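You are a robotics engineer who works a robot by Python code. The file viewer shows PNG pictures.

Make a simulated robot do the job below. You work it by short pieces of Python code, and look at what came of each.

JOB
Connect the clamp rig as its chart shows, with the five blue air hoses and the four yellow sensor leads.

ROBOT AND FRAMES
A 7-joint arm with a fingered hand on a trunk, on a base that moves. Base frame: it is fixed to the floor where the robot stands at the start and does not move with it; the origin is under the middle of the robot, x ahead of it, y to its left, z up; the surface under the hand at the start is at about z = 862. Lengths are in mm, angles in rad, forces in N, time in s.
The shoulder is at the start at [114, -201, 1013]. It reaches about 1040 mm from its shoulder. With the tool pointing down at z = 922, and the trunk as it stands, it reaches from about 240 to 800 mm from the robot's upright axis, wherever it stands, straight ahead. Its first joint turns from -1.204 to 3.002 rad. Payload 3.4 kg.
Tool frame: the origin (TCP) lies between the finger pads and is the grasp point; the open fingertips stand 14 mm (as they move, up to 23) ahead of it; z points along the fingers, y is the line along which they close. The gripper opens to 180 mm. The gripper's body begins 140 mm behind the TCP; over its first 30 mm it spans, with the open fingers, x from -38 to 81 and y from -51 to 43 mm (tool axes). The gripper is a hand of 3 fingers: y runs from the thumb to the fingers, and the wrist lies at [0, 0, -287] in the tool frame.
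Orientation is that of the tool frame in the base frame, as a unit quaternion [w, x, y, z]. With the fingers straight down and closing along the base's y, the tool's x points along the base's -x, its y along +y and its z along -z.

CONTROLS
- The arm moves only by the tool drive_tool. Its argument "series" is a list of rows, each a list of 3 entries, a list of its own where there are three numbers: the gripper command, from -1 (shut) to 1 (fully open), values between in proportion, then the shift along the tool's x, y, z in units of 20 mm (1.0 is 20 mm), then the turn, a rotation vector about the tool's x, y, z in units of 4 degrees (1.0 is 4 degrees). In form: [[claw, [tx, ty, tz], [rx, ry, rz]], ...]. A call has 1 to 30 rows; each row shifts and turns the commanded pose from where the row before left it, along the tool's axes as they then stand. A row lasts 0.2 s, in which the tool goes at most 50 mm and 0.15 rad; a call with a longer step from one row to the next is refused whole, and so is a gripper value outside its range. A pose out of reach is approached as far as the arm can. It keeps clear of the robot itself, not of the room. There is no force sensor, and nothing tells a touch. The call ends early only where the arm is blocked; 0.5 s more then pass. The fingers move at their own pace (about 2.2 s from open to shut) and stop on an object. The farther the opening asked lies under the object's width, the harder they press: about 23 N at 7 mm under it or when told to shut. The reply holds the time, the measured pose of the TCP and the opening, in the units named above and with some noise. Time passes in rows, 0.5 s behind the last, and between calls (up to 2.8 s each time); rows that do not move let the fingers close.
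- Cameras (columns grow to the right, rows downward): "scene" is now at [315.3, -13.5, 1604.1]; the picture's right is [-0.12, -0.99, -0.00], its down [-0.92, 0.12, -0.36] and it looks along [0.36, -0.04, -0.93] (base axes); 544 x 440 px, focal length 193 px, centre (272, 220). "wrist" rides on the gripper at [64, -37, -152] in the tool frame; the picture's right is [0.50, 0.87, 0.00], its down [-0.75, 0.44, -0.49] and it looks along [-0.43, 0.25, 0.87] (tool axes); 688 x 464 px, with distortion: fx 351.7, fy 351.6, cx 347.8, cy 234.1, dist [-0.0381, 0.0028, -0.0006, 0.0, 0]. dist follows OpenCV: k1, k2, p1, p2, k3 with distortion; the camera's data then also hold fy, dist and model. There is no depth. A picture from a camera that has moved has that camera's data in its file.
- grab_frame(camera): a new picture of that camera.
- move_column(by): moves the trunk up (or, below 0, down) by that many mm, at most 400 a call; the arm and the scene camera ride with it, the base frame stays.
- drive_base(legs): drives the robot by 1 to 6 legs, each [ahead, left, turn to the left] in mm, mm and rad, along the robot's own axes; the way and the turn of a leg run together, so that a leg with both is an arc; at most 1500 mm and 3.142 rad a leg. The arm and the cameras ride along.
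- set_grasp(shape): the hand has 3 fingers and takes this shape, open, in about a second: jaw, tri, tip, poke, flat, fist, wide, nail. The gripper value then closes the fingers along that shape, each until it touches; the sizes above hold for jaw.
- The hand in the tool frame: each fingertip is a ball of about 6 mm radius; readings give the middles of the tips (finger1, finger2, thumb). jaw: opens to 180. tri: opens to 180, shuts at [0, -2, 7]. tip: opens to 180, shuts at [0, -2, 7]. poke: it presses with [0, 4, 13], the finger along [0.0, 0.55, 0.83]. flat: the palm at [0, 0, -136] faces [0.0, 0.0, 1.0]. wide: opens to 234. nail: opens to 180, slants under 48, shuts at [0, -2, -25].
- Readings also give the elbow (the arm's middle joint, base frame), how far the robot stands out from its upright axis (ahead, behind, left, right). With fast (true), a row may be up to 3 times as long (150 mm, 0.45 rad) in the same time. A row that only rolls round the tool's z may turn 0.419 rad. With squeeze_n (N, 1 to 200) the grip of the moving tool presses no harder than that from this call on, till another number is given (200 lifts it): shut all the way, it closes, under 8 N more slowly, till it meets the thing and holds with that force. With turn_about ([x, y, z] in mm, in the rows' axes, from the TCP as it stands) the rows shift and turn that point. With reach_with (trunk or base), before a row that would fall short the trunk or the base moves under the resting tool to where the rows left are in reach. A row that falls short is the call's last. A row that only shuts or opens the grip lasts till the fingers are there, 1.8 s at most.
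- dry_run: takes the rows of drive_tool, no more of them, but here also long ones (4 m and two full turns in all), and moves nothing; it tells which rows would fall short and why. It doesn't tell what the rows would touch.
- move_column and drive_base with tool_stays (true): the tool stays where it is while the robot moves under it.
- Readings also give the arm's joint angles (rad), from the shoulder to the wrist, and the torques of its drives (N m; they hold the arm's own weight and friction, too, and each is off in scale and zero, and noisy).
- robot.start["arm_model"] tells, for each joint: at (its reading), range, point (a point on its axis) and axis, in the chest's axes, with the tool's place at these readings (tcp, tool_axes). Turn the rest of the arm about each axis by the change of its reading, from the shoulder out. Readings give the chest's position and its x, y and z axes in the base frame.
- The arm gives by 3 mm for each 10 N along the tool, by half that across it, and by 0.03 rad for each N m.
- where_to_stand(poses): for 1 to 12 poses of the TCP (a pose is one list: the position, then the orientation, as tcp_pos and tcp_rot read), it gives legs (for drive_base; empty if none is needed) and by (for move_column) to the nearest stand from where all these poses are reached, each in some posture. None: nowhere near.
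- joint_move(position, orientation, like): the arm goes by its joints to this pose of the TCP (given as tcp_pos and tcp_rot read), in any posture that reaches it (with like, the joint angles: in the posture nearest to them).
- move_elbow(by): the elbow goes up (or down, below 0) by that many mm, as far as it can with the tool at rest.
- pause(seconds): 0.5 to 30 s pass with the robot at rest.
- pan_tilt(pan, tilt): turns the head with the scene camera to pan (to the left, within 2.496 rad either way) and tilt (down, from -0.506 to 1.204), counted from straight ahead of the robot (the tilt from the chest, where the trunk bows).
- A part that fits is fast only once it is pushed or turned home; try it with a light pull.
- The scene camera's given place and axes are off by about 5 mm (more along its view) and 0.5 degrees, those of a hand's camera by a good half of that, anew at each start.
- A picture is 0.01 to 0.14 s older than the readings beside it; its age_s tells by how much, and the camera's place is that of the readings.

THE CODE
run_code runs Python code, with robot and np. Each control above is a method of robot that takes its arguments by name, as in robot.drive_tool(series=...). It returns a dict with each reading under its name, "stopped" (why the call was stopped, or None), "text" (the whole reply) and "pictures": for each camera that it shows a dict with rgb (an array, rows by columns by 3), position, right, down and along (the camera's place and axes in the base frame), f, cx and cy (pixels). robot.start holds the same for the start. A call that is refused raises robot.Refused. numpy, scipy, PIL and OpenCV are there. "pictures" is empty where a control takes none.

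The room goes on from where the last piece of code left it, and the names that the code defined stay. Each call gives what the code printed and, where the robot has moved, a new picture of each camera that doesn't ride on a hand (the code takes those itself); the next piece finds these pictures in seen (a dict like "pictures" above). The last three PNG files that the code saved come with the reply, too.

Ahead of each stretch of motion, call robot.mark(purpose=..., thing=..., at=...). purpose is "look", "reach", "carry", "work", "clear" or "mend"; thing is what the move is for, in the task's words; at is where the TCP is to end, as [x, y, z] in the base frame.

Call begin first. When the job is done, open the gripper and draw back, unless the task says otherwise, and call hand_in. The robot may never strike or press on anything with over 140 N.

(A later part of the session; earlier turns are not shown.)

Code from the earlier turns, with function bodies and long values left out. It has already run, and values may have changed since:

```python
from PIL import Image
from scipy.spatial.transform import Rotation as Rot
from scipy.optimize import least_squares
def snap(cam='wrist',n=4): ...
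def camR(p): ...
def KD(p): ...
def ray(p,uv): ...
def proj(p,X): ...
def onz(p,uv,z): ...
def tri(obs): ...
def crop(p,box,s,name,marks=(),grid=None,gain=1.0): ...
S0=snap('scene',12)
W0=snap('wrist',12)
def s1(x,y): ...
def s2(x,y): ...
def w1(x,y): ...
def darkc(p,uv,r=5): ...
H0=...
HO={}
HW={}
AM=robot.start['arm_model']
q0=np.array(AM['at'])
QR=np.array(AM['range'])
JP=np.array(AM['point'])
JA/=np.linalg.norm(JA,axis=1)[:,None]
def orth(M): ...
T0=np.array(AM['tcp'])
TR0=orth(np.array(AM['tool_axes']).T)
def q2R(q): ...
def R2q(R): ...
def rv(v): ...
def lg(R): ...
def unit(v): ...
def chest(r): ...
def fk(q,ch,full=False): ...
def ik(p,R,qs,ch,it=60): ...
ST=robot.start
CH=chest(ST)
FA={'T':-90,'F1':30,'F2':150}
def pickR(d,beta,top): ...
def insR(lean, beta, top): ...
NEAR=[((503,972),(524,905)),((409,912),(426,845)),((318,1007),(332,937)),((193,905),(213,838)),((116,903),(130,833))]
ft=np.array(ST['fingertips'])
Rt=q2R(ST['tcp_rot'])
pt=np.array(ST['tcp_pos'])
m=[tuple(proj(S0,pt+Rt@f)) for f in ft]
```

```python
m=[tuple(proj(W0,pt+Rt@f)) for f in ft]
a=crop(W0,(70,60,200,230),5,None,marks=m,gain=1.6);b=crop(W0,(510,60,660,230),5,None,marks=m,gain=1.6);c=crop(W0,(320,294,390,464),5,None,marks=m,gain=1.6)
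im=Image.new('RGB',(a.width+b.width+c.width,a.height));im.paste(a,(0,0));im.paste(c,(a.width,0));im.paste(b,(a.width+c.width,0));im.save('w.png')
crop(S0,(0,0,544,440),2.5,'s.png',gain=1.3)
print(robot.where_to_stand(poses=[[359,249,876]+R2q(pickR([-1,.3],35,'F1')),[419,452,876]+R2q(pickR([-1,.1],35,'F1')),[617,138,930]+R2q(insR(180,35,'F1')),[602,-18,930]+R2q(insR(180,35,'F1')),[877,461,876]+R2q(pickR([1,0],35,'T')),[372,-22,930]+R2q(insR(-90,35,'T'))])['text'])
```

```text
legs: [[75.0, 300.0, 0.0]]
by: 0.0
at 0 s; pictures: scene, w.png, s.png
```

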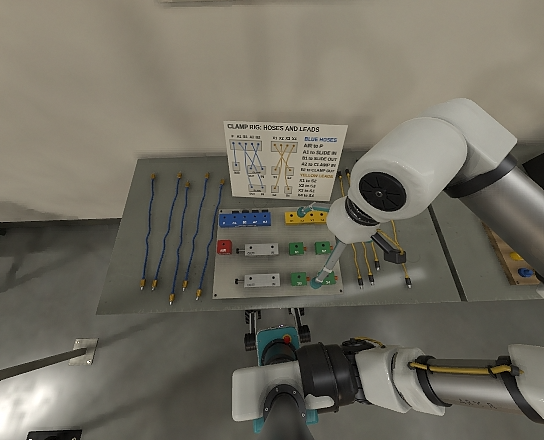

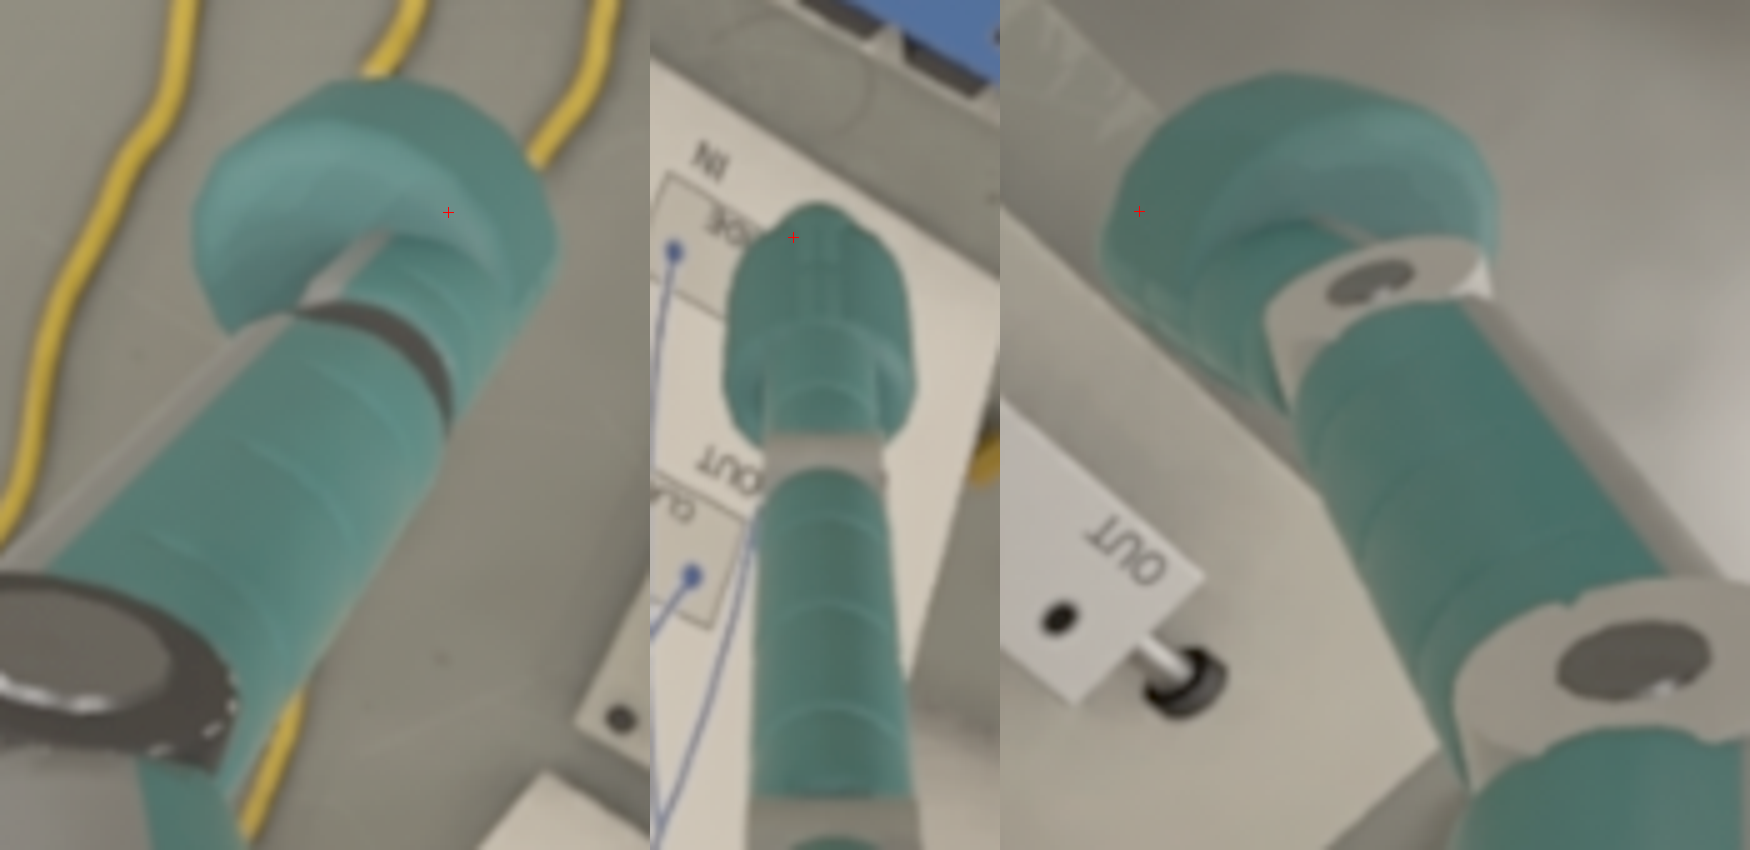

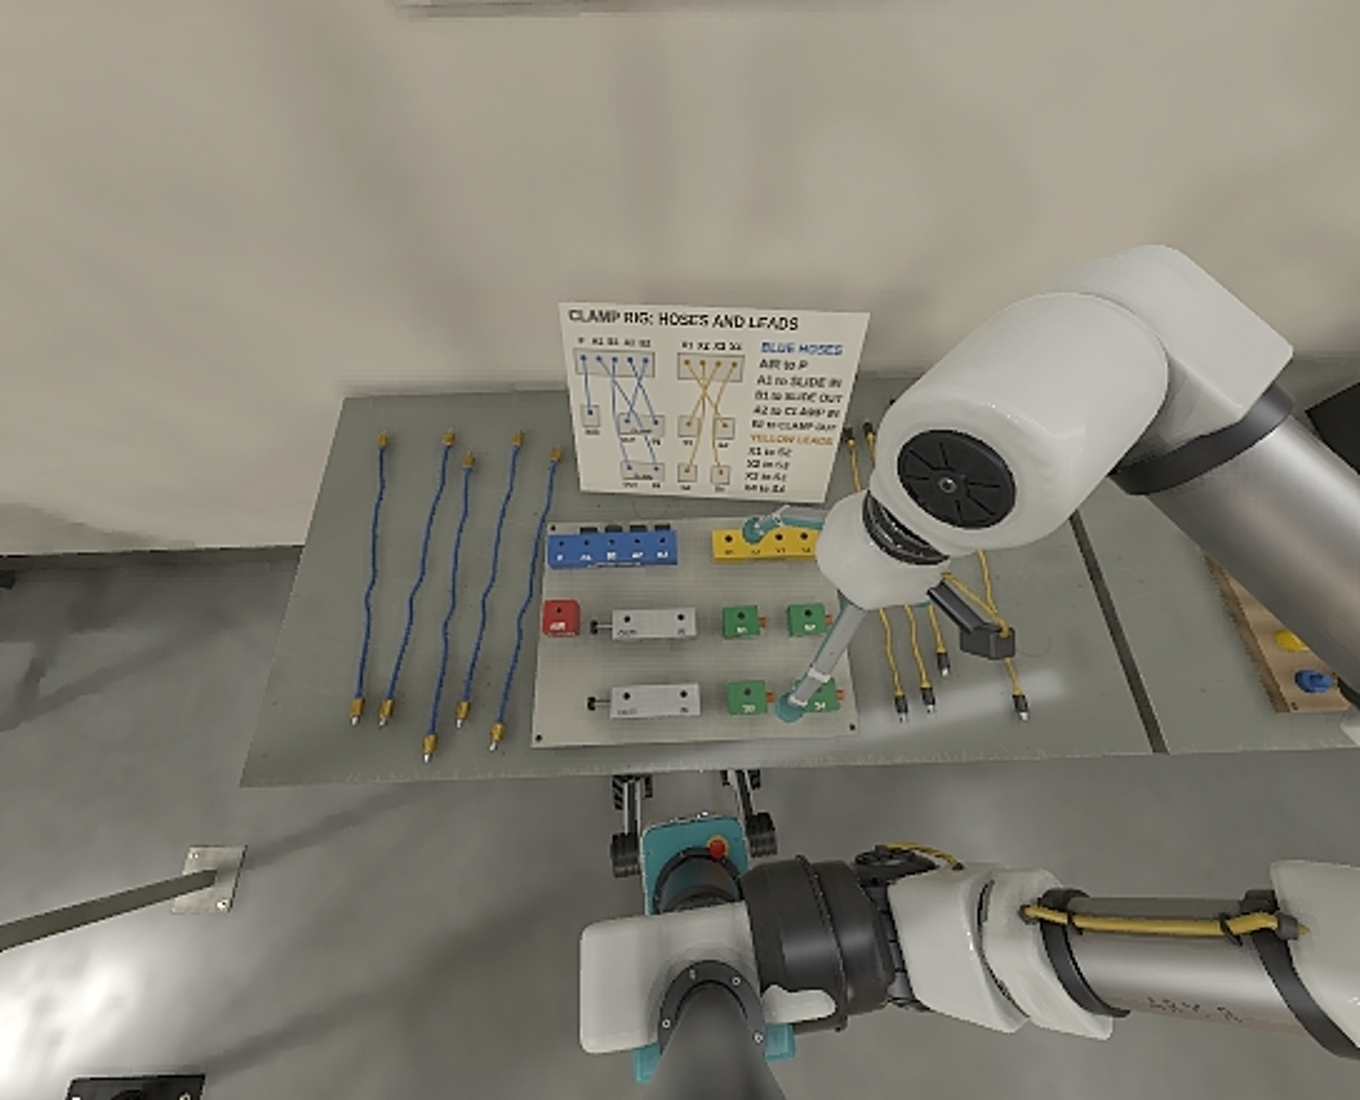

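```python
import time
def rvb(a,th):
    K=np.array([[0,-a[2],a[1]],[a[2],0,-a[0]],[-a[1],a[0],0]])
    return np.eye(3)+np.sin(th)[:,None,None]*K+(1-np.cos(th))[:,None,None]*(K@K)
def fkb(Q):
    n=len(Q);R=np.tile(np.eye(3),(n,1,1));t=np.zeros((n,3));P=np.zeros((n,7,3));A=np.zeros((n,7,3))
    for i in range(7):
        P[:,i]=R@JP[i]+t;A[:,i]=R@JA[i];Ri=rvb(JA[i],Q[:,i]-q0[i])
        t=t+np.einsum('nij,nj->ni',R,JP[i]-Ri@JP[i]);R=R@Ri
    return R@T0+t,R@TR0,P,A
def ikb(p,R,Q,it=50):
    Q=Q.copy();mid=QR.mean(1);half=(QR[:,1]-QR[:,0])/2
    for i in range(it):
        x,Rc,P,A=fkb(Q);e=np.c_[(p-x)/300,Rot.from_matrix(R@Rc.transpose(0,2,1)).as_rotvec()]
        J=np.concatenate([np.cross(A,x[:,None]-P)/300,A],2).transpose(0,2,1)
        Jt=J.transpose(0,2,1);Ji=Jt@np.linalg.inv(J@Jt+1e-3*np.eye(6))
        g=-((Q-mid)/half)**7*0.3*(i<it-8)
        dq=np.einsum('nij,nj->ni',Ji,e)+g-np.einsum('nij,nj->ni',Ji@J,g)
        dq*=np.minimum(1,0.4/(np.abs(dq).max(1)+1e-9))[:,None];Q=np.clip(Q+dq,QR[:,0],QR[:,1])
    x,Rc,P,A=fkb(Q)
    err=np.linalg.norm(p-x,axis=1)+300*np.linalg.norm(Rot.from_matrix(R@Rc.transpose(0,2,1)).as_rotvec(),axis=1)
    return Q,err,P
def margin(Q): return np.minimum(Q-QR[:,0],QR[:,1]-Q).min(-1)
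def chb(b,ch0=CH):
    Rz=rv([0,0,b[2]]); return Rz@ch0[0]+[b[0],b[1],b[3] if len(b)>3 else 0],Rz@ch0[1]
SEEDS=np.array([[0,2,.6,1.8,-.6,1.3,j] for j in(-2,0,2)]+[[-.5,2,1,1.8,-1.8,1.2,j] for j in(-2,0,2)]+[[-.3,2,.6,1.8,.6,1.3,j] for j in(-2,0,2)],float)
def evalp(poses,ch,seeds=SEEDS):
    n=len(seeds);p=np.repeat([ch[1].T@(np.array(a,float)-ch[0]) for a,b in poses],n,0);R=np.repeat([ch[1].T@b for a,b in poses],n,0)
    Q,err,P=ikb(p,R,np.tile(seeds,(len(poses),1)))
    el=P[:,3]@ch[1].T+ch[0];sc=np.where(err<2,margin(Q),-err/500)-np.clip(1020-el[:,2],0,None)/200-(Q[:,5]<0)*1
    sc=sc.reshape(-1,n);i=sc.argmax(1);k=np.arange(len(poses))
    return sc[k,i],Q.reshape(-1,n,7)[k,i],el.reshape(-1,n,3)[k,i]
def dirv(a): return [np.cos(np.radians(a)),np.sin(np.radians(a))]
B=35
PS=[('near1',[359,249,876],pickR(dirv(162),B,'F1')),('near5',[419,452,876],pickR(dirv(175),B,'F1')),('far1',[807,153,876],pickR(dirv(-10),B,'T')),('far4',[866,343,876],pickR(dirv(-5),B,'T')),('far5',[877,461,876],pickR(dirv(0),B,'T')),
('P',[617,138,930],insR(200,B,'F1')),('B2',[602,-18,930],insR(200,B,'F1')),('SIN-60',[372,-22,930],insR(-60,B,'T')),('SIN0',[372,-22,930],insR(0,B,'T')),('AIR',[510,143,930],insR(-60,B,'T'))]
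t=time.time();res=[]
for bx in(-100,0,60):
  for by in(300,450,600,750):
    for h in(-.4,-.2,0,.2,.4):
        sc,Q,el=evalp([(a,b) for _,a,b in PS],chb((bx,by,h)));res.append((sc.min(),bx,by,h,sc))
res.sort(key=lambda a:-a[0])
for r_ in res[:14]: print(r_[1:4],r_[4])
print(time.time()-t)
print(robot.dry_run(series=[[0,[0,0,1],[0,0,0]],[0,[0,20,1],[0,0,0]]])['text'])
```

```text
(60, 600, 0) [0.23 0.13 0.67 0.3  0.12 0.34 0.22 0.14 0.19 0.26]
(0, 600, 0.2) [0.21 0.24 0.78 0.5  0.29 0.09 0.05 0.12 0.22 0.22]
(0, 600, 0) [0.17 0.05 0.56 0.21 0.05 0.65 0.52 0.1  0.19 0.21]
(-100, 450, 0.4) [ 0.25  0.17  0.68  0.33  0.17  0.18  0.01 -0.03  0.2   0.31]
(-100, 600, 0.2) [ 0.1   0.07  0.67  0.29  0.16  0.54  0.48 -0.1   0.19  0.08]
(0, 300, 0.4) [ 0.41  0.02  0.46  0.16 -0.05  0.17 -0.12 -0.18  0.18  0.06]
(-100, 600, 0) [ 0.03 -0.14  0.31  0.05 -0.19  0.71  0.72 -0.1   0.1   0.03]
(60, 300, 0.4) [ 0.24  0.05  0.27  0.18 -0.03 -0.06 -0.21  0.26  0.13 -0.06]
(60, 750, 0) [ 0.16  0.16  0.9   0.54  0.37  0.28  0.5  -0.21  0.25  0.02]
(60, 600, -0.2) [ 0.17 -0.09  0.37  0.06 -0.21  0.75  0.77  0.13  0.17  0.24]
(-100, 300, 0.4) [ 0.4  -0.07  0.43  0.08 -0.21  0.57  0.12 -0.21  0.21  0.49]
(60, 450, 0.4) [ 0.32  0.33  0.33  0.46  0.29 -0.18 -0.22  0.04  0.05 -0.21]
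(-100, 600, 0.4) [ 0.15  0.14  0.74  0.65  0.42  0.06  0.08 -0.24  0.25  0.08]
(0, 450, 0.4) [ 0.35  0.28  0.51  0.48  0.25 -0.09 -0.17 -0.04 -0.02 -0.24]
7.120971441268921
would fall short: row 2 (row 2: joint 2 at its end (1 is at the shoulder); short by 305.0 mm and 0.0 rad; another posture of the arm reaches the last pose; with reach_with the robot looks for a place from which the rows are in reach)
fingertips at the last pose, as now bent (base frame): [[332.0, 291.0, 1098.0], [498.0, 291.0, 1098.0], [415.0, 147.0, 1098.0]]
at 0 s; pictures: scene
```

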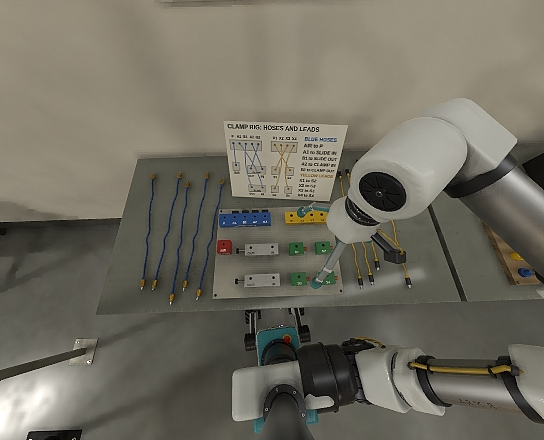

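```python
robot.mark(purpose='reach',thing='first blue air hose',at=[435,465,1143])
r=robot.drive_base(legs=[[35,580,0.1]]); print(r['text'])
S1=snap('scene',10); W1=snap('wrist',10); R1=r
crop(S1,(0,0,544,440),2.5,'s.png',gain=1.2,marks=[tuple(proj(S1,v)) for v in HO.values()])
crop(W1,(0,0,688,464),2,'w.png',gain=1.2,grid=50)
```

```text
time_s: 3.5
tcp_pos: [435.6, 460.8, 1142.5]
tcp_rot: [-0.001, -0.055, 0.998, 0.002]
opening: 179.9
shape: jaw
fingertips: [[83.0, 47.5, 6.6], [-83.6, 48.3, 6.9], [0.2, -95.5, 6.2]]
joint angles: [0.267, 2.559, 0.642, 1.7, -0.503, 1.745, 2.185]
joint torques: [9.17, 7.61, 5.05, -7.6, 0.83, 0.14, -0.07]
elbow: [203.4, 196.9, 1342.0]
trunk travel left (down, up): [-125.0, 417.0]
robot x, y, heading: [3.6, 577.8, 0.109]
stands out: [508.0, 264.0, 255.0, 488.0]
chest position: [103.2, 582.2, 1018.8]
chest axes: [[0.9412, 0.1062, -0.3207], [-0.1108, 0.9938, 0.0038], [0.3191, 0.032, 0.9472]]
head pan, tilt: [-0.126, 1.196]
at 3 s; pictures: scene, s.png, w.png
```

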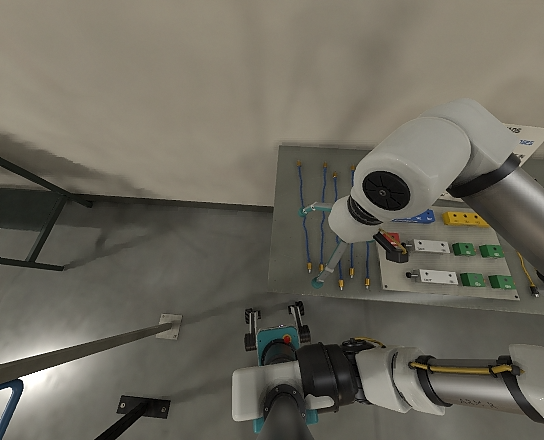

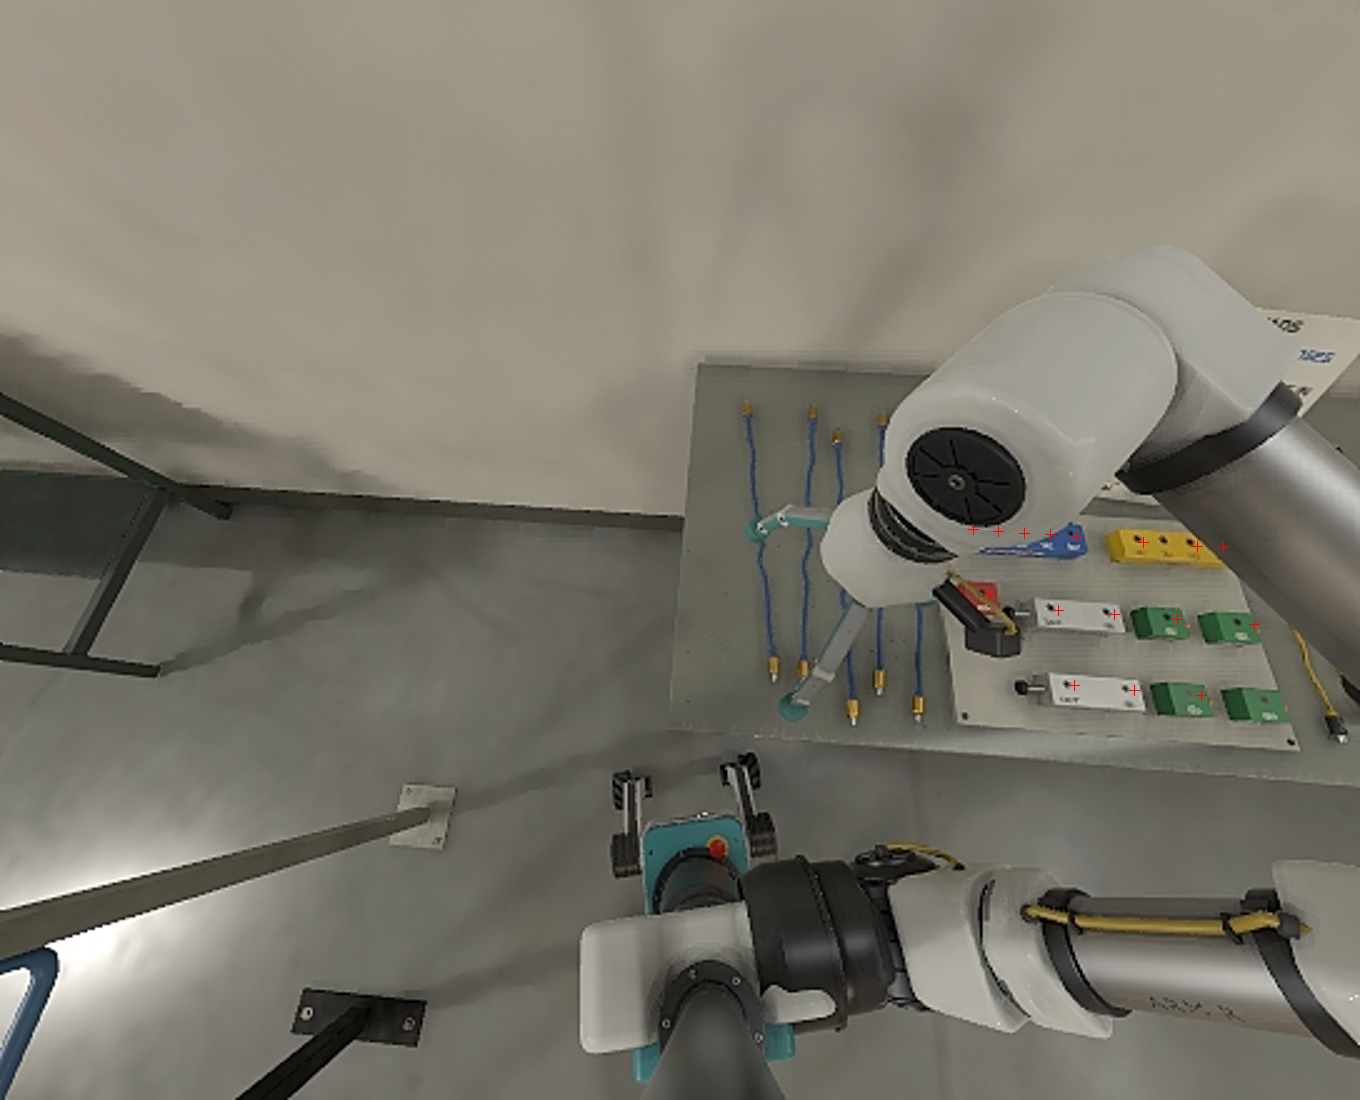

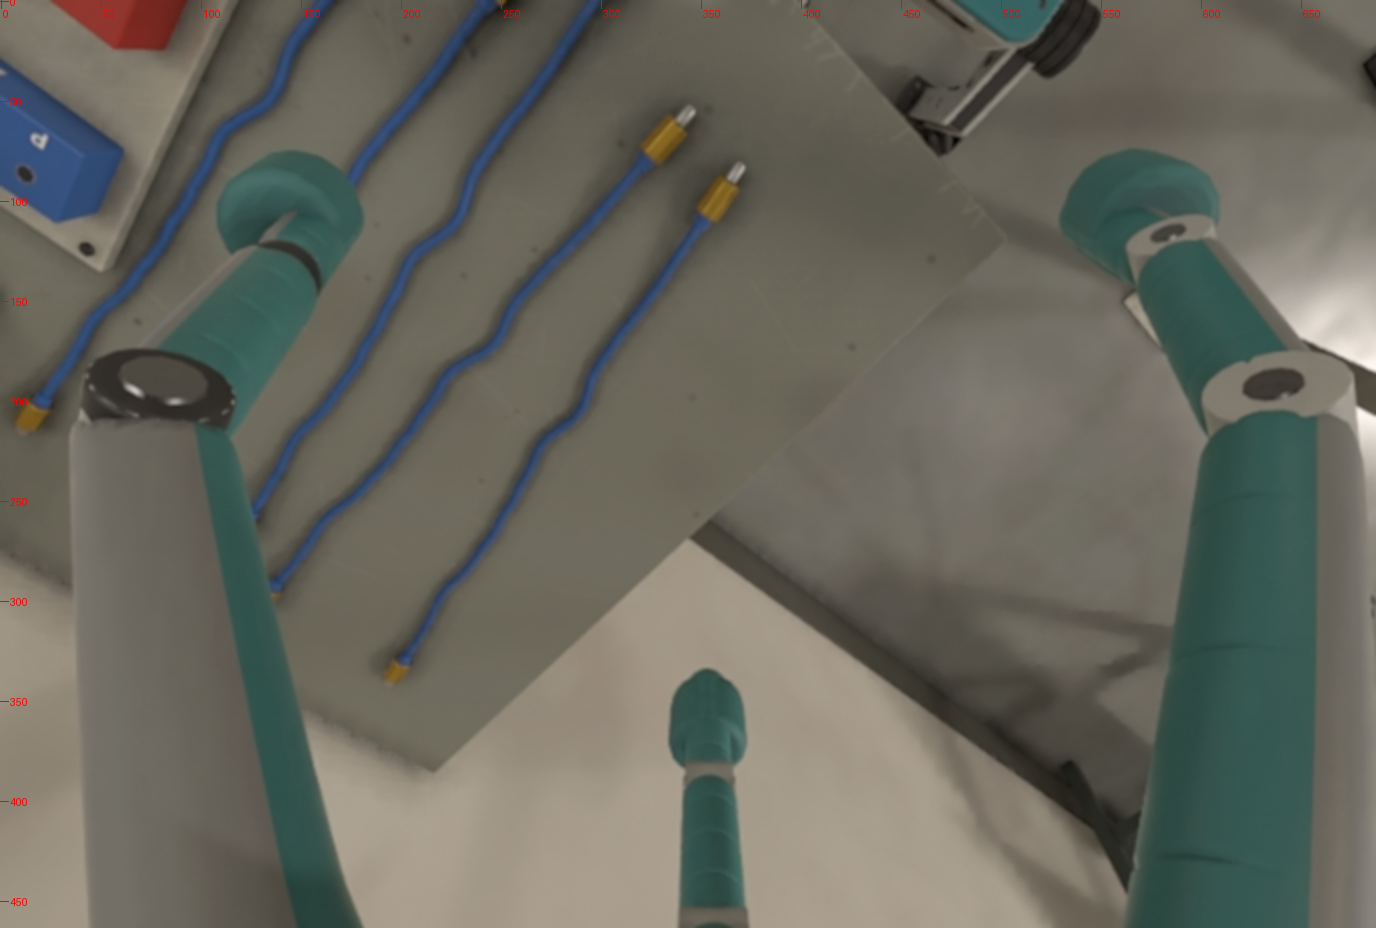

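```python
crop(S1,(290,150,544,310),6,'s.png',gain=1.2,grid=10)
a=crop(W1,(310,45,385,120),10,None,gain=1.2,grid=10);b=crop(W1,(0,70,75,220),5,None,gain=1.2,grid=10);c=crop(W1,(180,315,230,390),10,None,gain=1.2,grid=10)
im=Image.new('RGB',(a.width+b.width+c.width,a.height));im.paste(a,(0,0));im.paste(b,(a.width,0));im.paste(c,(a.width+b.width,0));im.save('w.png')
```

```text
at 3 s; pictures: s.png, w.png
```

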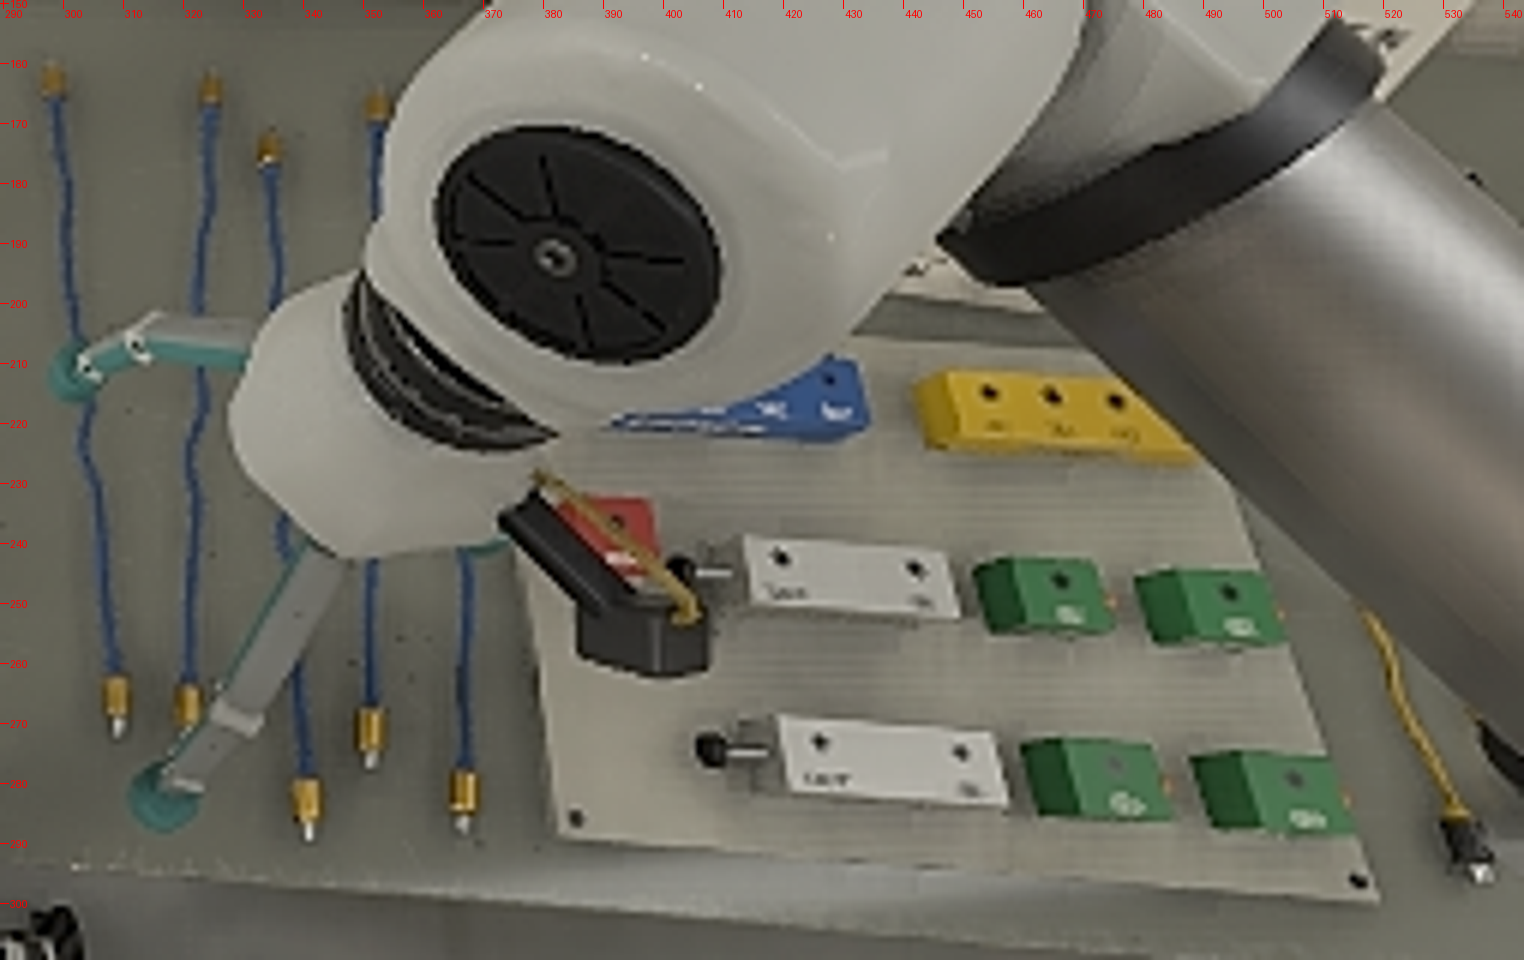

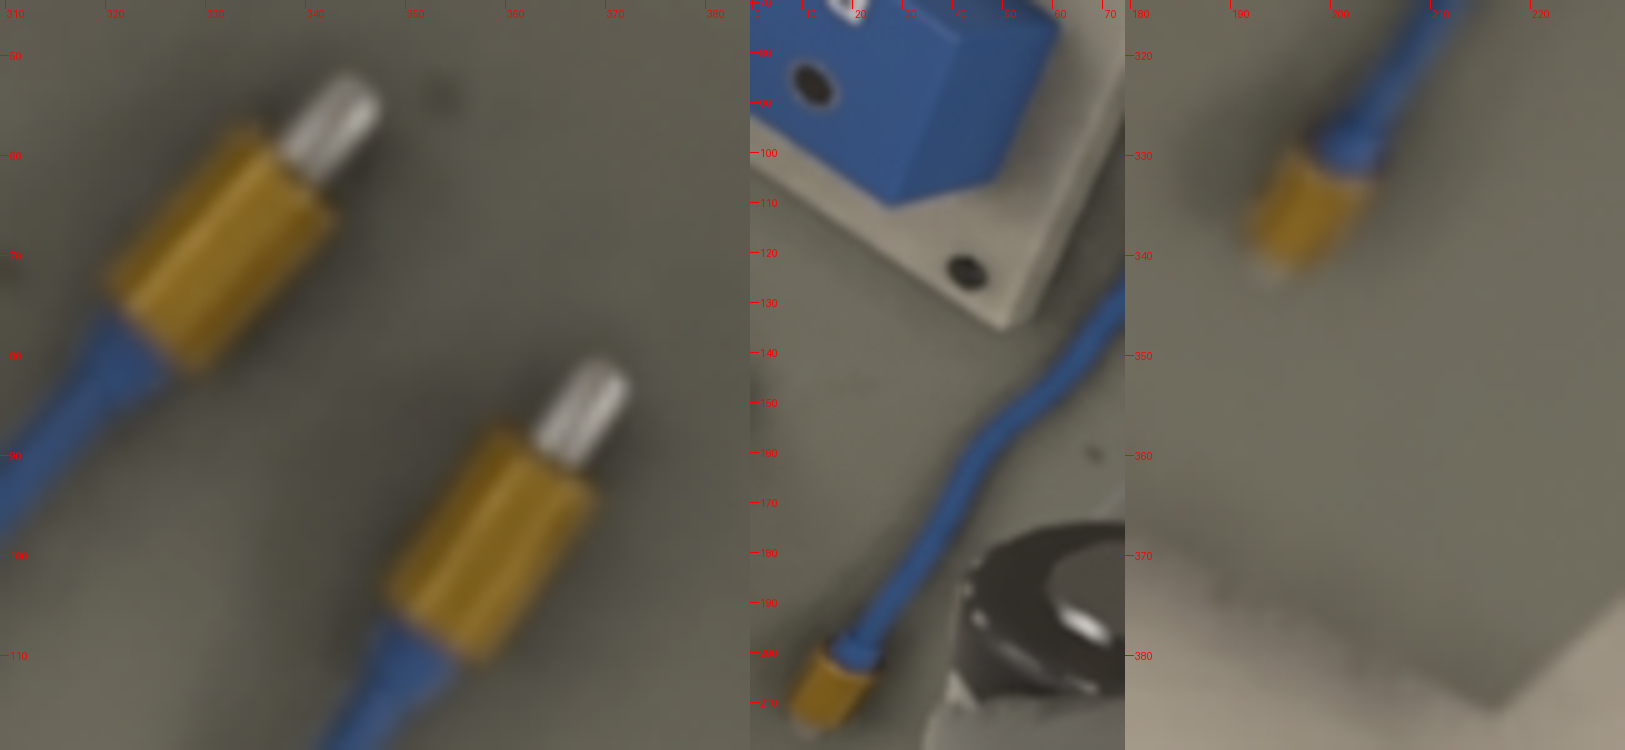

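```python
def s3(x,y): return (290+x/6-.5,150+y/6-.5)
IM={'S0':S0,'S1':S1,'W0':W0,'W1':W1}
STAND={'S0':0,'W0':0,'S1':1,'W1':1}
OBS=[] # img, point, uv, sigma
for k,(a,b) in H0.items():
    OBS.append(('W0',k,HW[k],.3 if k!='S4' else .5))
    if a is not None: OBS.append(('S0',k,darkc(S0,a,2.2),.25 if k!='S2' else .6))
for k,a in {'B2':(829,379),'X1':(989,392),'X2':(1052,395),'X3':(1116,401),'COUT':(781,557),'CIN':(914,568),'S1':(1061,580),'S2':(1229,592),'SOUT':(820,741),'SIN':(961,752),'scNL':(576,818),'scNR':(1358,881)}.items():
    OBS.append(('S1',k,darkc(S1,s3(*a),2.2),.25))
OBS+=[('S1','S4',s3(1294,778),.4),('S1','S3',s3(1116,765),.5),('S0','scNL',darkc(S0,s1(633,946),2.2),.25),('S0','scNR',darkc(S0,s2(461,916),2.2),.25),('S0','scFL',darkc(S0,s1(673,358),2.2),.3),
('W0','scFL',w1(648,853),.5),('W1','scFL',darkc(W1,(43,123.5),6),.3),('W1','P',darkc(W1,(12,86),6),.3)]
for k,a,b,c,d in [('f1',s1(681,153),w1(521,965),None,(15.8,207.3)),('f2',s1(574,108),w1(564,1021),s3(378,105),None),('f3',s1(437,172),w1(677,1029),s3(269,150),None),('f4',s1(381,107),w1(672,1076),s3(211,90),None),('f5',s1(196,113),w1(769,1119),s3(53,82),(197.8,335))]:
    for im_,uv in zip(['S0','W0','S1','W1'],[a,b,c,d]):
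        if uv is not None: OBS.append((im_,k,uv,.5 if im_[0]=='S' else .8))
for k,a,c,d in [('n1',(517,927),(464,789),None),('n2',(421,868),(371,728),None),('n3',(328,961),(306,799),None),('n4',(207,862),(189,705),(331.6,69.4)),('n5',(125,857),(117,695),(358.7,99))]:
    OBS+=[('S0',k,s1(*a),.4),('S1',k,s3(*c),.4)]
    if d: OBS.append(('W1',k,d,.4))
def adj(p,off,st=None):
    p=dict(p);R=camR(p);pos=np.array(p['position'])+R@off[:3];R=R@rv(off[3:6]/300)
    if st is not None:
        Rz=rv([0,0,st[2]/500]);c=np.array([500,100,0]);pos=Rz@(pos-c)+c+[st[0],st[1],0];R=Rz@R
    p['position']=pos;p['right'],p['down'],p['along']=R.T;return p
PT={}
def bundle(verbose=True,fsig=.7):
    global OFFS,OFFW,STE,PT,PE
    names=sorted({o[1] for o in OBS});ims=list(IM);ns=max(STAND.values())
    X0=[]
    for n in names:
        o=[(IM[a],uv) for a,b,uv,s in OBS if b==n]
        X0.append(PT[n] if n in PT else (tri(o)[0] if len(o)>1 else onz(o[0][0],o[0][1],905)))
    by={i:[o for o in OBS if o[0]==i] for i in ims}
    def f(x):
        os_,ow=x[:6],x[6:12];st=np.r_[np.zeros(3),x[12:12+3*ns]].reshape(-1,3);k=12+3*ns;pe=x[k:k+6*len(ims)].reshape(-1,6);X=x[k+6*len(ims):].reshape(-1,3)
        res=[os_/[4,4,7,2.6,2.6,2.6],ow/[2.5,2.5,4,1.5,1.5,1.5],(st/[5,5,3]).ravel(),(pe/[.4,.4,.4,.4,.4,.4]).ravel()]
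        for j,i in enumerate(ims):
            if not by[i]: continue
            p=adj(IM[i],(os_ if i[0]=='S' else ow)+pe[j],st[STAND[i]])
            uv=np.atleast_2d(proj(p,X[[names.index(o[1]) for o in by[i]]]))
            res.append(((uv-np.array([o[2] for o in by[i]]))/np.array([o[3] for o in by[i]])[:,None]).ravel())
        for g in GROUPS:
            z=np.array([X[names.index(n),2] for n in g if n in names]);res.append((z-z.mean())/.2)
        res.append([(ow[0]+3.3-0.5*ow[4]*-1)/fsig])
        return np.concatenate(res)
    x0=np.r_[np.zeros(12+3*ns+6*len(ims)),np.ravel(X0)]
    s=least_squares(f,x0,loss='soft_l1',f_scale=2);x=s.x
    OFFS,OFFW=x[:6],x[6:12];STE=np.r_[np.zeros(3),x[12:12+3*ns]].reshape(-1,3);k=12+3*ns;PE=x[k:k+6*len(ims)].reshape(-1,6);X=x[k+6*len(ims):].reshape(-1,3)
    PT=dict(zip(names,X));sd=np.sqrt(np.diag(np.linalg.inv(s.jac.T@s.jac)))
    if verbose:
        print('chi',np.sqrt(np.mean(s.fun**2)),'scene',OFFS,'wrist',OFFW,'sd',sd[6:12],'stand',STE[1:],sd[12:k])
        for n,v,e in zip(names,X,sd[k+6*len(ims):].reshape(-1,3)): print(n,v,e)
    return s
GROUPS=[['P','A1','B1','A2','B2'],['X1','X2','X3','X4'],['S1','S2','S3','S4'],['COUT','CIN','SOUT','SIN'],['scNL','scNR','scFL'],['f1','f2','f3','f4','f5','n1','n2','n3','n4','n5']]
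s=bundle()
```

```text
chi 0.212119773166922 scene [-0.48  0.77  1.06  0.51 -1.91  1.22] wrist [-2.71  0.17 -0.44 -0.34 -0.85 -0.51] sd [0.82 2.22 3.45 0.84 0.95 1.09] stand [[0.62 0.15 0.3 ]] [2.54 4.54 1.01]
A1 [623.38 106.27 898.11] [3.36 2.94 4.76]
A2 [615.88  26.58 898.1 ] [3.26 2.47 4.76]
AIR [516.86 151.83 904.67] [3.06 3.28 5.  ]
B1 [619.45  66.5  898.11] [3.3  2.7  4.76]
B2 [612.04 -13.13 898.08] [3.2  2.26 4.76]
CIN [485.   -26.62 898.33] [2.7  2.04 4.74]
COUT [492.71  53.14 898.28] [2.77 2.47 4.74]
P [627.04 146.14 898.11] [3.39 3.16 4.75]
S1 [ 476.67 -116.17  894.48] [2.67 1.71 4.84]
S2 [ 467.35 -215.48  894.49] [2.69 1.64 4.84]
S3 [ 367.33 -105.97  894.5 ] [2.51 1.7  4.84]
S4 [ 357.86 -205.64  894.48] [2.57 1.63 4.85]
SIN [375.61 -16.48 898.32] [2.53 2.05 4.74]
SOUT [383.01  63.06 898.32] [2.6  2.49 4.74]
X1 [ 602.3  -117.7   893.99] [3.17 1.9  4.85]
X2 [ 598.6  -157.54  893.97] [3.17 1.83 4.85]
X3 [ 594.8  -197.43  893.99] [3.17 1.82 4.85]
X4 [ 591.08 -237.25  893.98] [3.19 1.86 4.85]
f1 [818.6  158.63 860.66] [4.66 3.68 5.09]
f2 [861.13 227.14 860.66] [5.03 4.18 5.09]
f3 [824.18 314.36 860.65] [4.86 4.63 5.09]
f4 [878.97 352.33 860.66] [5.27 4.97 5.09]
f5 [890.38 472.04 860.66] [5.47 5.68 5.09]
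n1 [362.23 257.66 860.65] [3.03 3.78 5.09]
n2 [398.54 308.22 860.66] [3.17 4.11 5.09]
n3 [358.03 354.11 860.65] [3.23 4.4  5.09]
n4 [415.08 419.77 860.66] [3.29 4.76 5.09]
n5 [422.48 463.76 860.66] [3.41 5.07 5.09]
scFL [671.2  165.98 865.03] [3.71 3.35 4.97]
scNL [344.27 196.32 865.04] [2.83 3.3  4.97]
scNR [ 302.25 -250.1   865.04] [2.74 2.1  4.97]
at 3 s; pictures: none, as the robot has not moved
```

```python
ST=R1; UP=np.array([0,0,1.])
def pose(r=None):
    r=r or ST; return np.array(r['tcp_pos'],float),q2R(r['tcp_rot'])
def gv(op): return float(np.clip(op/90-1,-1,1))
GRIP=1.0
def curve(pts,n=200):
    # smooth (B-spline) curve through first and last pose, pulled by those between
    from scipy.interpolate import BSpline
    m=len(pts);k=min(2,m-1);kn=np.r_[np.zeros(k),np.linspace(0,1,m-k+1),np.ones(k)]
    Bm=BSpline(kn,np.eye(m),k)(np.linspace(0,1,n));P=Bm@np.array([a for a,b in pts],float)
    C=np.cumsum(Bm[:,::-1],1)[:,::-1];dl=[lg(pts[i][1].T@pts[i+1][1]) for i in range(m-1)];Rs=[]
    for c in C:
        R=pts[0][1]
        for i in range(m-1): R=R@rv(dl[i]*c[i+1])
        Rs.append(R)
    return P,Rs
def plan(wps,v=40,w=.13,start=None,ease=2):
    P,Rs=curve([start or pose()]+[(np.array(a,float),b) for a,b in wps],400)
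    ds=np.maximum(np.linalg.norm(np.diff(P,axis=0),axis=1)/v,np.array([np.linalg.norm(lg(Rs[i].T@Rs[i+1])) for i in range(len(Rs)-1)])/w)
    S=np.r_[0,np.cumsum(ds)];n=1
    while True:
        wt=np.minimum(1,np.minimum(np.arange(1,n+1),np.arange(n,0,-1))/(ease+1))
        if wt.sum()>=S[-1]: break
        n+=1
    T=np.r_[0,np.cumsum(wt)]/wt.sum()*S[-1];out=[]
    for t in T:
        u=np.interp(t,S,np.arange(len(S)));i=min(int(u),len(S)-2);f=u-i
        out.append((P[i]*(1-f)+P[i+1]*f,Rs[i]@rv(f*lg(Rs[i].T@Rs[i+1]))))
    return out
def torows(ps,g):
    rows=[]
    for i in range(len(ps)-1):
        (a,Ra),(b,Rb)=ps[i],ps[i+1]
        gi=g[i] if hasattr(g,'__len__') else g
        rows.append([float(gi),(Ra.T@(b-a)/20).tolist(),(lg(Ra.T@Rb)/np.radians(4)).tolist()])
    return rows
def dry(ps):
    k=max(1,int(np.ceil((len(ps)-1)/30)));sub=ps[::k]+([ps[-1]] if (len(ps)-1)%k else [])
    return robot.dry_run(series=torows(sub[-31:] if len(sub)>31 else sub,GRIP))['text']
def show(r=None):
    r=r or ST
    print('t',r['time_s'],'tcp',r['tcp_pos'],'open',r['opening'],'tips',r['fingertips'],'\n  q',r['joint angles'],'tq',r['joint torques'],'elbow',r['elbow'],'stop',r['stopped'])
LOG=[]
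def runrows(rows,**kw):
    global ST,GRIP
    for i in range(0,len(rows),30):
        r=robot.drive_tool(series=rows[i:i+30],**kw);ST=r;LOG.append({k:v for k,v in r.items() if k!='pictures'});GRIP=rows[i:i+30][-1][0]
        if r['stopped']: print('STOPPED',r['text']);break
    return r
def go(wps,g=None,v=40,w=.13,ease=2,check=True,start=None,**kw):
    ps=plan(wps,v,w,start=start,ease=ease)
    if check:
        t=dry(ps)
        if 'fall short' in t and not t.startswith('no'): print('DRY:',t);raise RuntimeError('not reachable')
    if g is None: g=GRIP
    if callable(g): g=[g((i+1)/(len(ps)-1)) for i in range(len(ps)-1)]
    r=runrows(torows(ps,g),**kw);p,R=pose();show();print('  rows',len(ps)-1,'err',p-ps[-1][0],np.degrees(lg(R@ps[-1][1].T)));return r
def simq(ps,q=None,ch=None):
    q=np.array(q if q is not None else ST['joint angles']);ch=ch or chest(ST);out=[]
    for p,R in ps:
        q,e,er,el=ik(p,R,q,ch,it=14);out.append((q,e,el))
    return out
B=33
d1=dirv(162);Rp=pickR(d1,B,'F1');pp=PT['n1']+[12,-4,62]
ps=plan([(pp+[15,20,90],Rp),(pp,Rp)]);print(len(ps),dry(ps))
for o in simq(ps)[::3]: print(o[0],round(o[1],1),o[2].round())
```

```text
12 every row is in reach
fingertips at the last pose, as now bent (base frame): [[317.0, 275.0, 1001.0], [417.0, 329.0, 881.0], [366.0, 171.0, 881.0]]
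[ 0.21  2.51  0.71  1.69 -0.55  1.77  2.22] 0.0 [ 223.  187. 1333.]
[ 0.14  2.37  0.63  1.71 -0.51  1.86  2.15] 0.0 [ 245.  142. 1292.]
[ 0.11  2.24  0.32  1.73 -0.46  1.96  1.91] 0.0 [ 254.  103. 1247.]
[ 0.02  2.24 -0.06  1.71 -0.49  1.99  1.55] 0.0 [ 274.   98. 1230.]
at 3 s; pictures: scene
```

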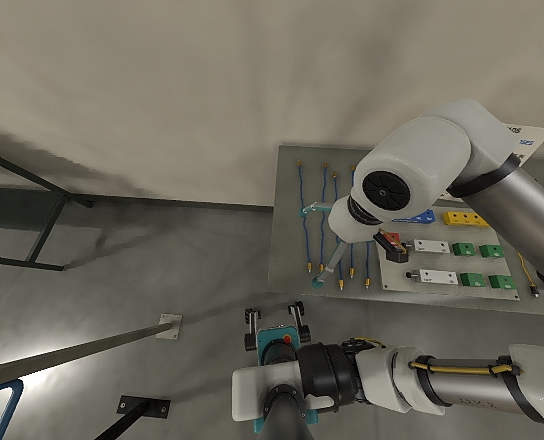

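```python
ps=plan([(pp+[15,20,90],Rp),(pp,Rp)]);ps+=plan([(pp+[-12,4,-56],Rp)],start=ps[-1])[1:]
ps+=plan([(pp+[0,0,60],Rp),(PT['AIR']+[0,0,60],insR(200,B,'F1'))],start=ps[-1])[1:];print(dry(ps))
robot.mark(purpose='reach',thing='near plug of the first blue air hose',at=pp.tolist())
go([(pp+[15,20,90],Rp),(pp,Rp)],g=gv(36))
W2=snap('wrist',8);R2=ST
def tipsW(r=None):
    r=r or ST;p,R=pose(r);return np.array(r['fingertips'])@R.T+p
def cw(p): return adj(p,OFFW)
crop(W2,(0,0,688,464),2,'w.png',gain=1.2,grid=50,marks=[tuple(proj(cw(W2),t)) for t in tipsW()]+[tuple(proj(cw(W2),PT[k]))+('yellow',) for k in ['n1','n2','n3','n4','n5']])
S2=snap('scene',8);crop(S2,(310,160,500,310),7,'s.png',gain=1.2)
```

```text
every row is in reach
fingertips at the last pose, as now bent (base frame): [[442.0, 128.0, 909.0], [527.0, 247.0, 988.0], [584.0, 91.0, 988.0]]
t 6.8 tcp [371.4, 256.5, 926.1] open 34.4 tips [[20.9, 12.4, 7.7], [-21.1, 12.0, 8.0], [-0.5, -23.2, 7.7]] 
  q [0.012, 2.21, -0.11, 1.747, -0.522, 1.948, 1.529] tq [14.24, 17.12, 7.05, -4.14, 0.9, 0.89, -0.08] elbow [274.4, 88.3, 1220.0] stop None
  rows 11 err [-2.83  2.84  3.45] [-0.04 -0.32 -0.16]
at 7 s; pictures: scene, w.png, s.png
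```

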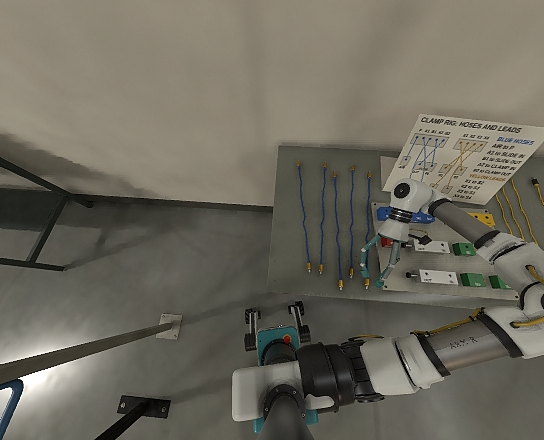

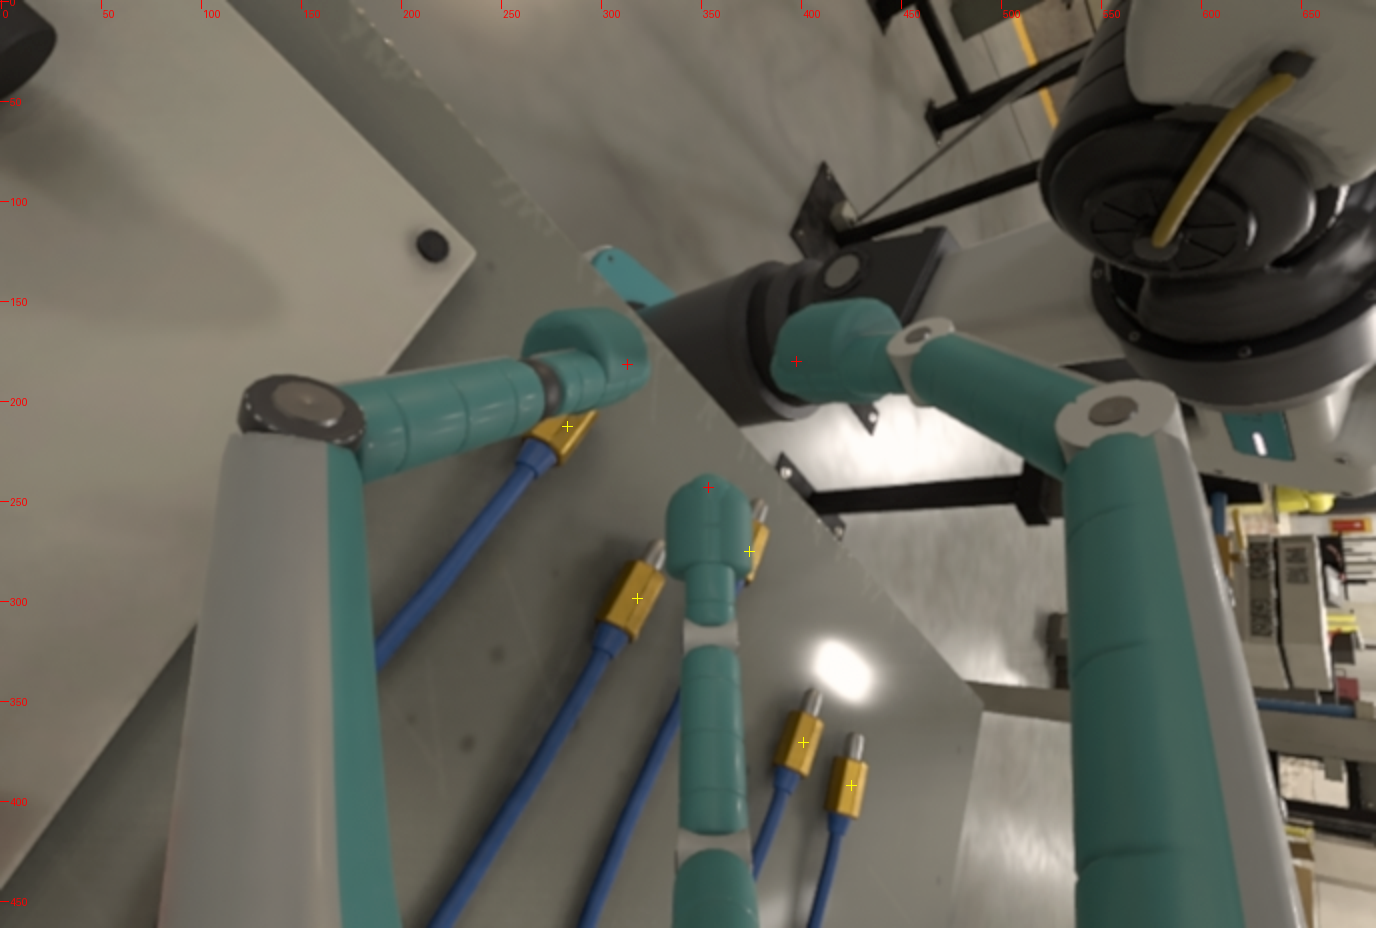

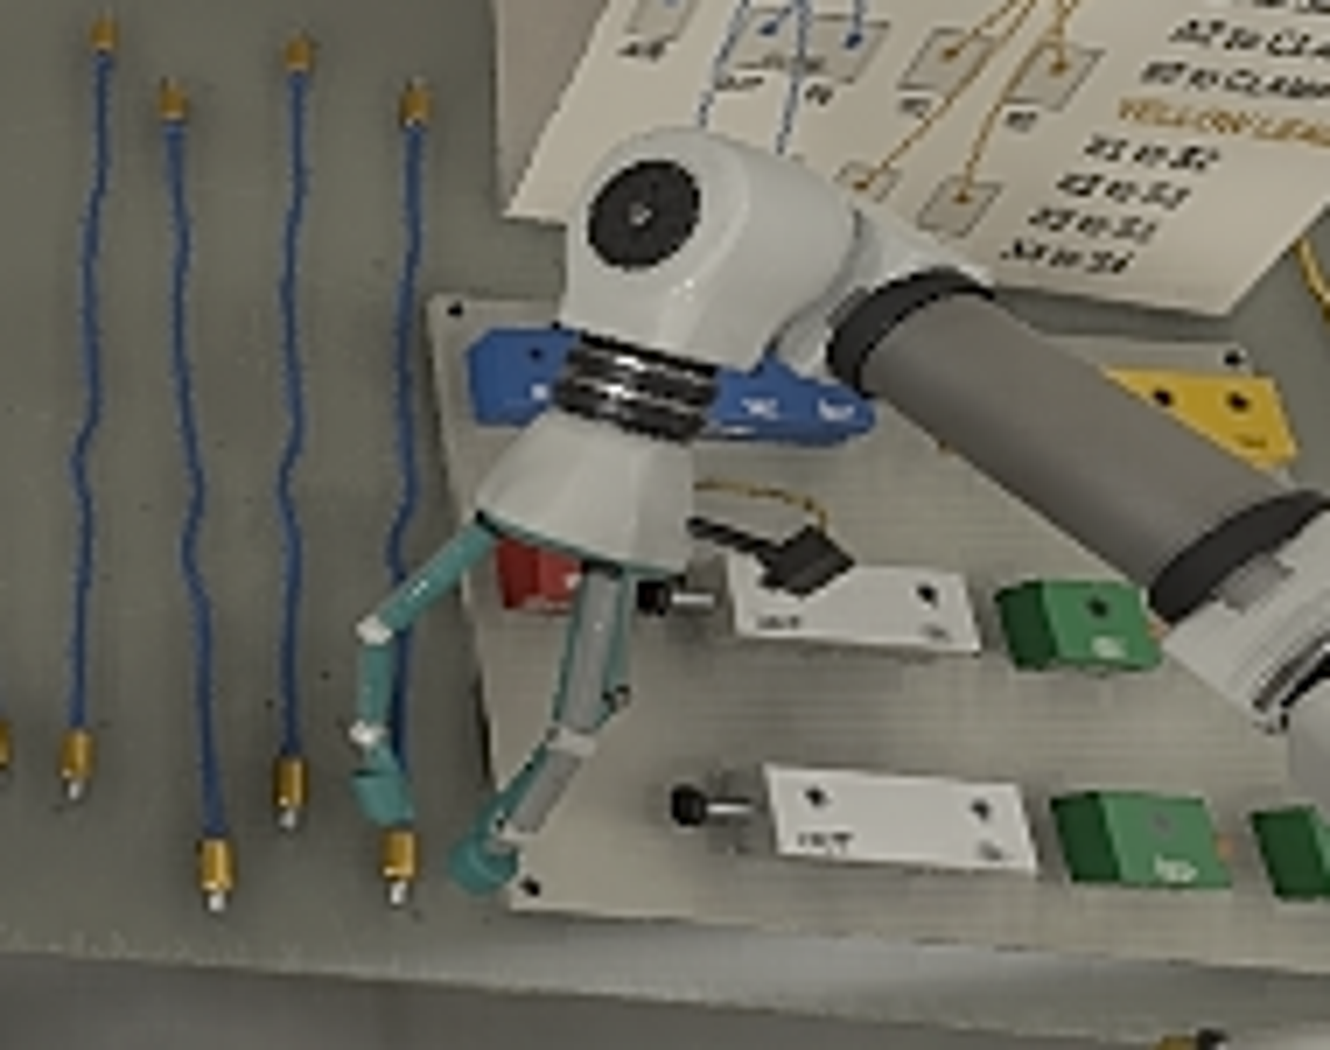

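```python
def ct(p,r):
    # picture with its camera in the tool frame
    p=dict(p);pt,Rt=pose(r);R=Rt.T@camR(p);p['position']=Rt.T@(np.array(p['position'])-pt);p['right'],p['down'],p['along']=R.T;return p
for W,r_ in((W0,robot.start),(W1,R1),(W2,R2)):
    c=ct(W,r_);print(c['position'],np.round(camR(c).T,4).ravel().tolist())
WT=cw(ct(W2,R2))
def onfinger(uv,f,off):
    a=np.radians(FA[f]);e=np.array([np.cos(a),np.sin(a),0]);n=np.array([-e[1],e[0],0]);o,d=ray(WT,uv);n*=np.sign(o@n)
    X=o+d*(off-o@n)/(d@n);return np.array([X@e,X[2]])
for nm,uv,f,off in[('T knuckle',(152.5,200),'T',9),('T dist',(272,192),'T',2),('F1 knuckle',(556,205),'F1',9),('F1 dist',(458.5,167.5),'F1',8),('T prox',(135,460),'T',0),('F1 prox',(592,460),'F1',0),('F1 cap',(418,176),'F1',0),('T cap',(293,178),'T',0)]: print(nm,onfinger(uv,f,off))
a=crop(W2,(250,135,490,315),6,'w.png',gain=1.4,grid=10,marks=[tuple(proj(cw(W2),t)) for t in tipsW()])
crop(W2,(255,195,445,425),5,'w2.png',gain=1.3,grid=10)
```

```text
[  62.02  -36.52 -153.7 ] [0.501, 0.8655, -0.0015, -0.7544, 0.4358, -0.4908, -0.4241, 0.247, 0.8713]
[  64.5   -37.04 -153.14] [0.4986, 0.8668, -0.001, -0.7545, 0.4334, -0.4928, -0.4267, 0.2465, 0.8701]
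[  63.96  -36.64 -154.71] [0.4991, 0.8665, 0.0014, -0.7542, 0.4352, -0.4916, -0.4266, 0.2443, 0.8708]
T knuckle [ 63.29 -77.87]
T dist [ 38.64 -29.03]
F1 knuckle [ 60.67 -77.64]
F1 dist [ 48.55 -29.6 ]
T prox [  39.48 -127.86]
F1 prox [  38.98 -127.59]
F1 cap [33.9  0.1]
T cap [32.97 -1.45]
at 7 s; pictures: w.png, w2.png
```

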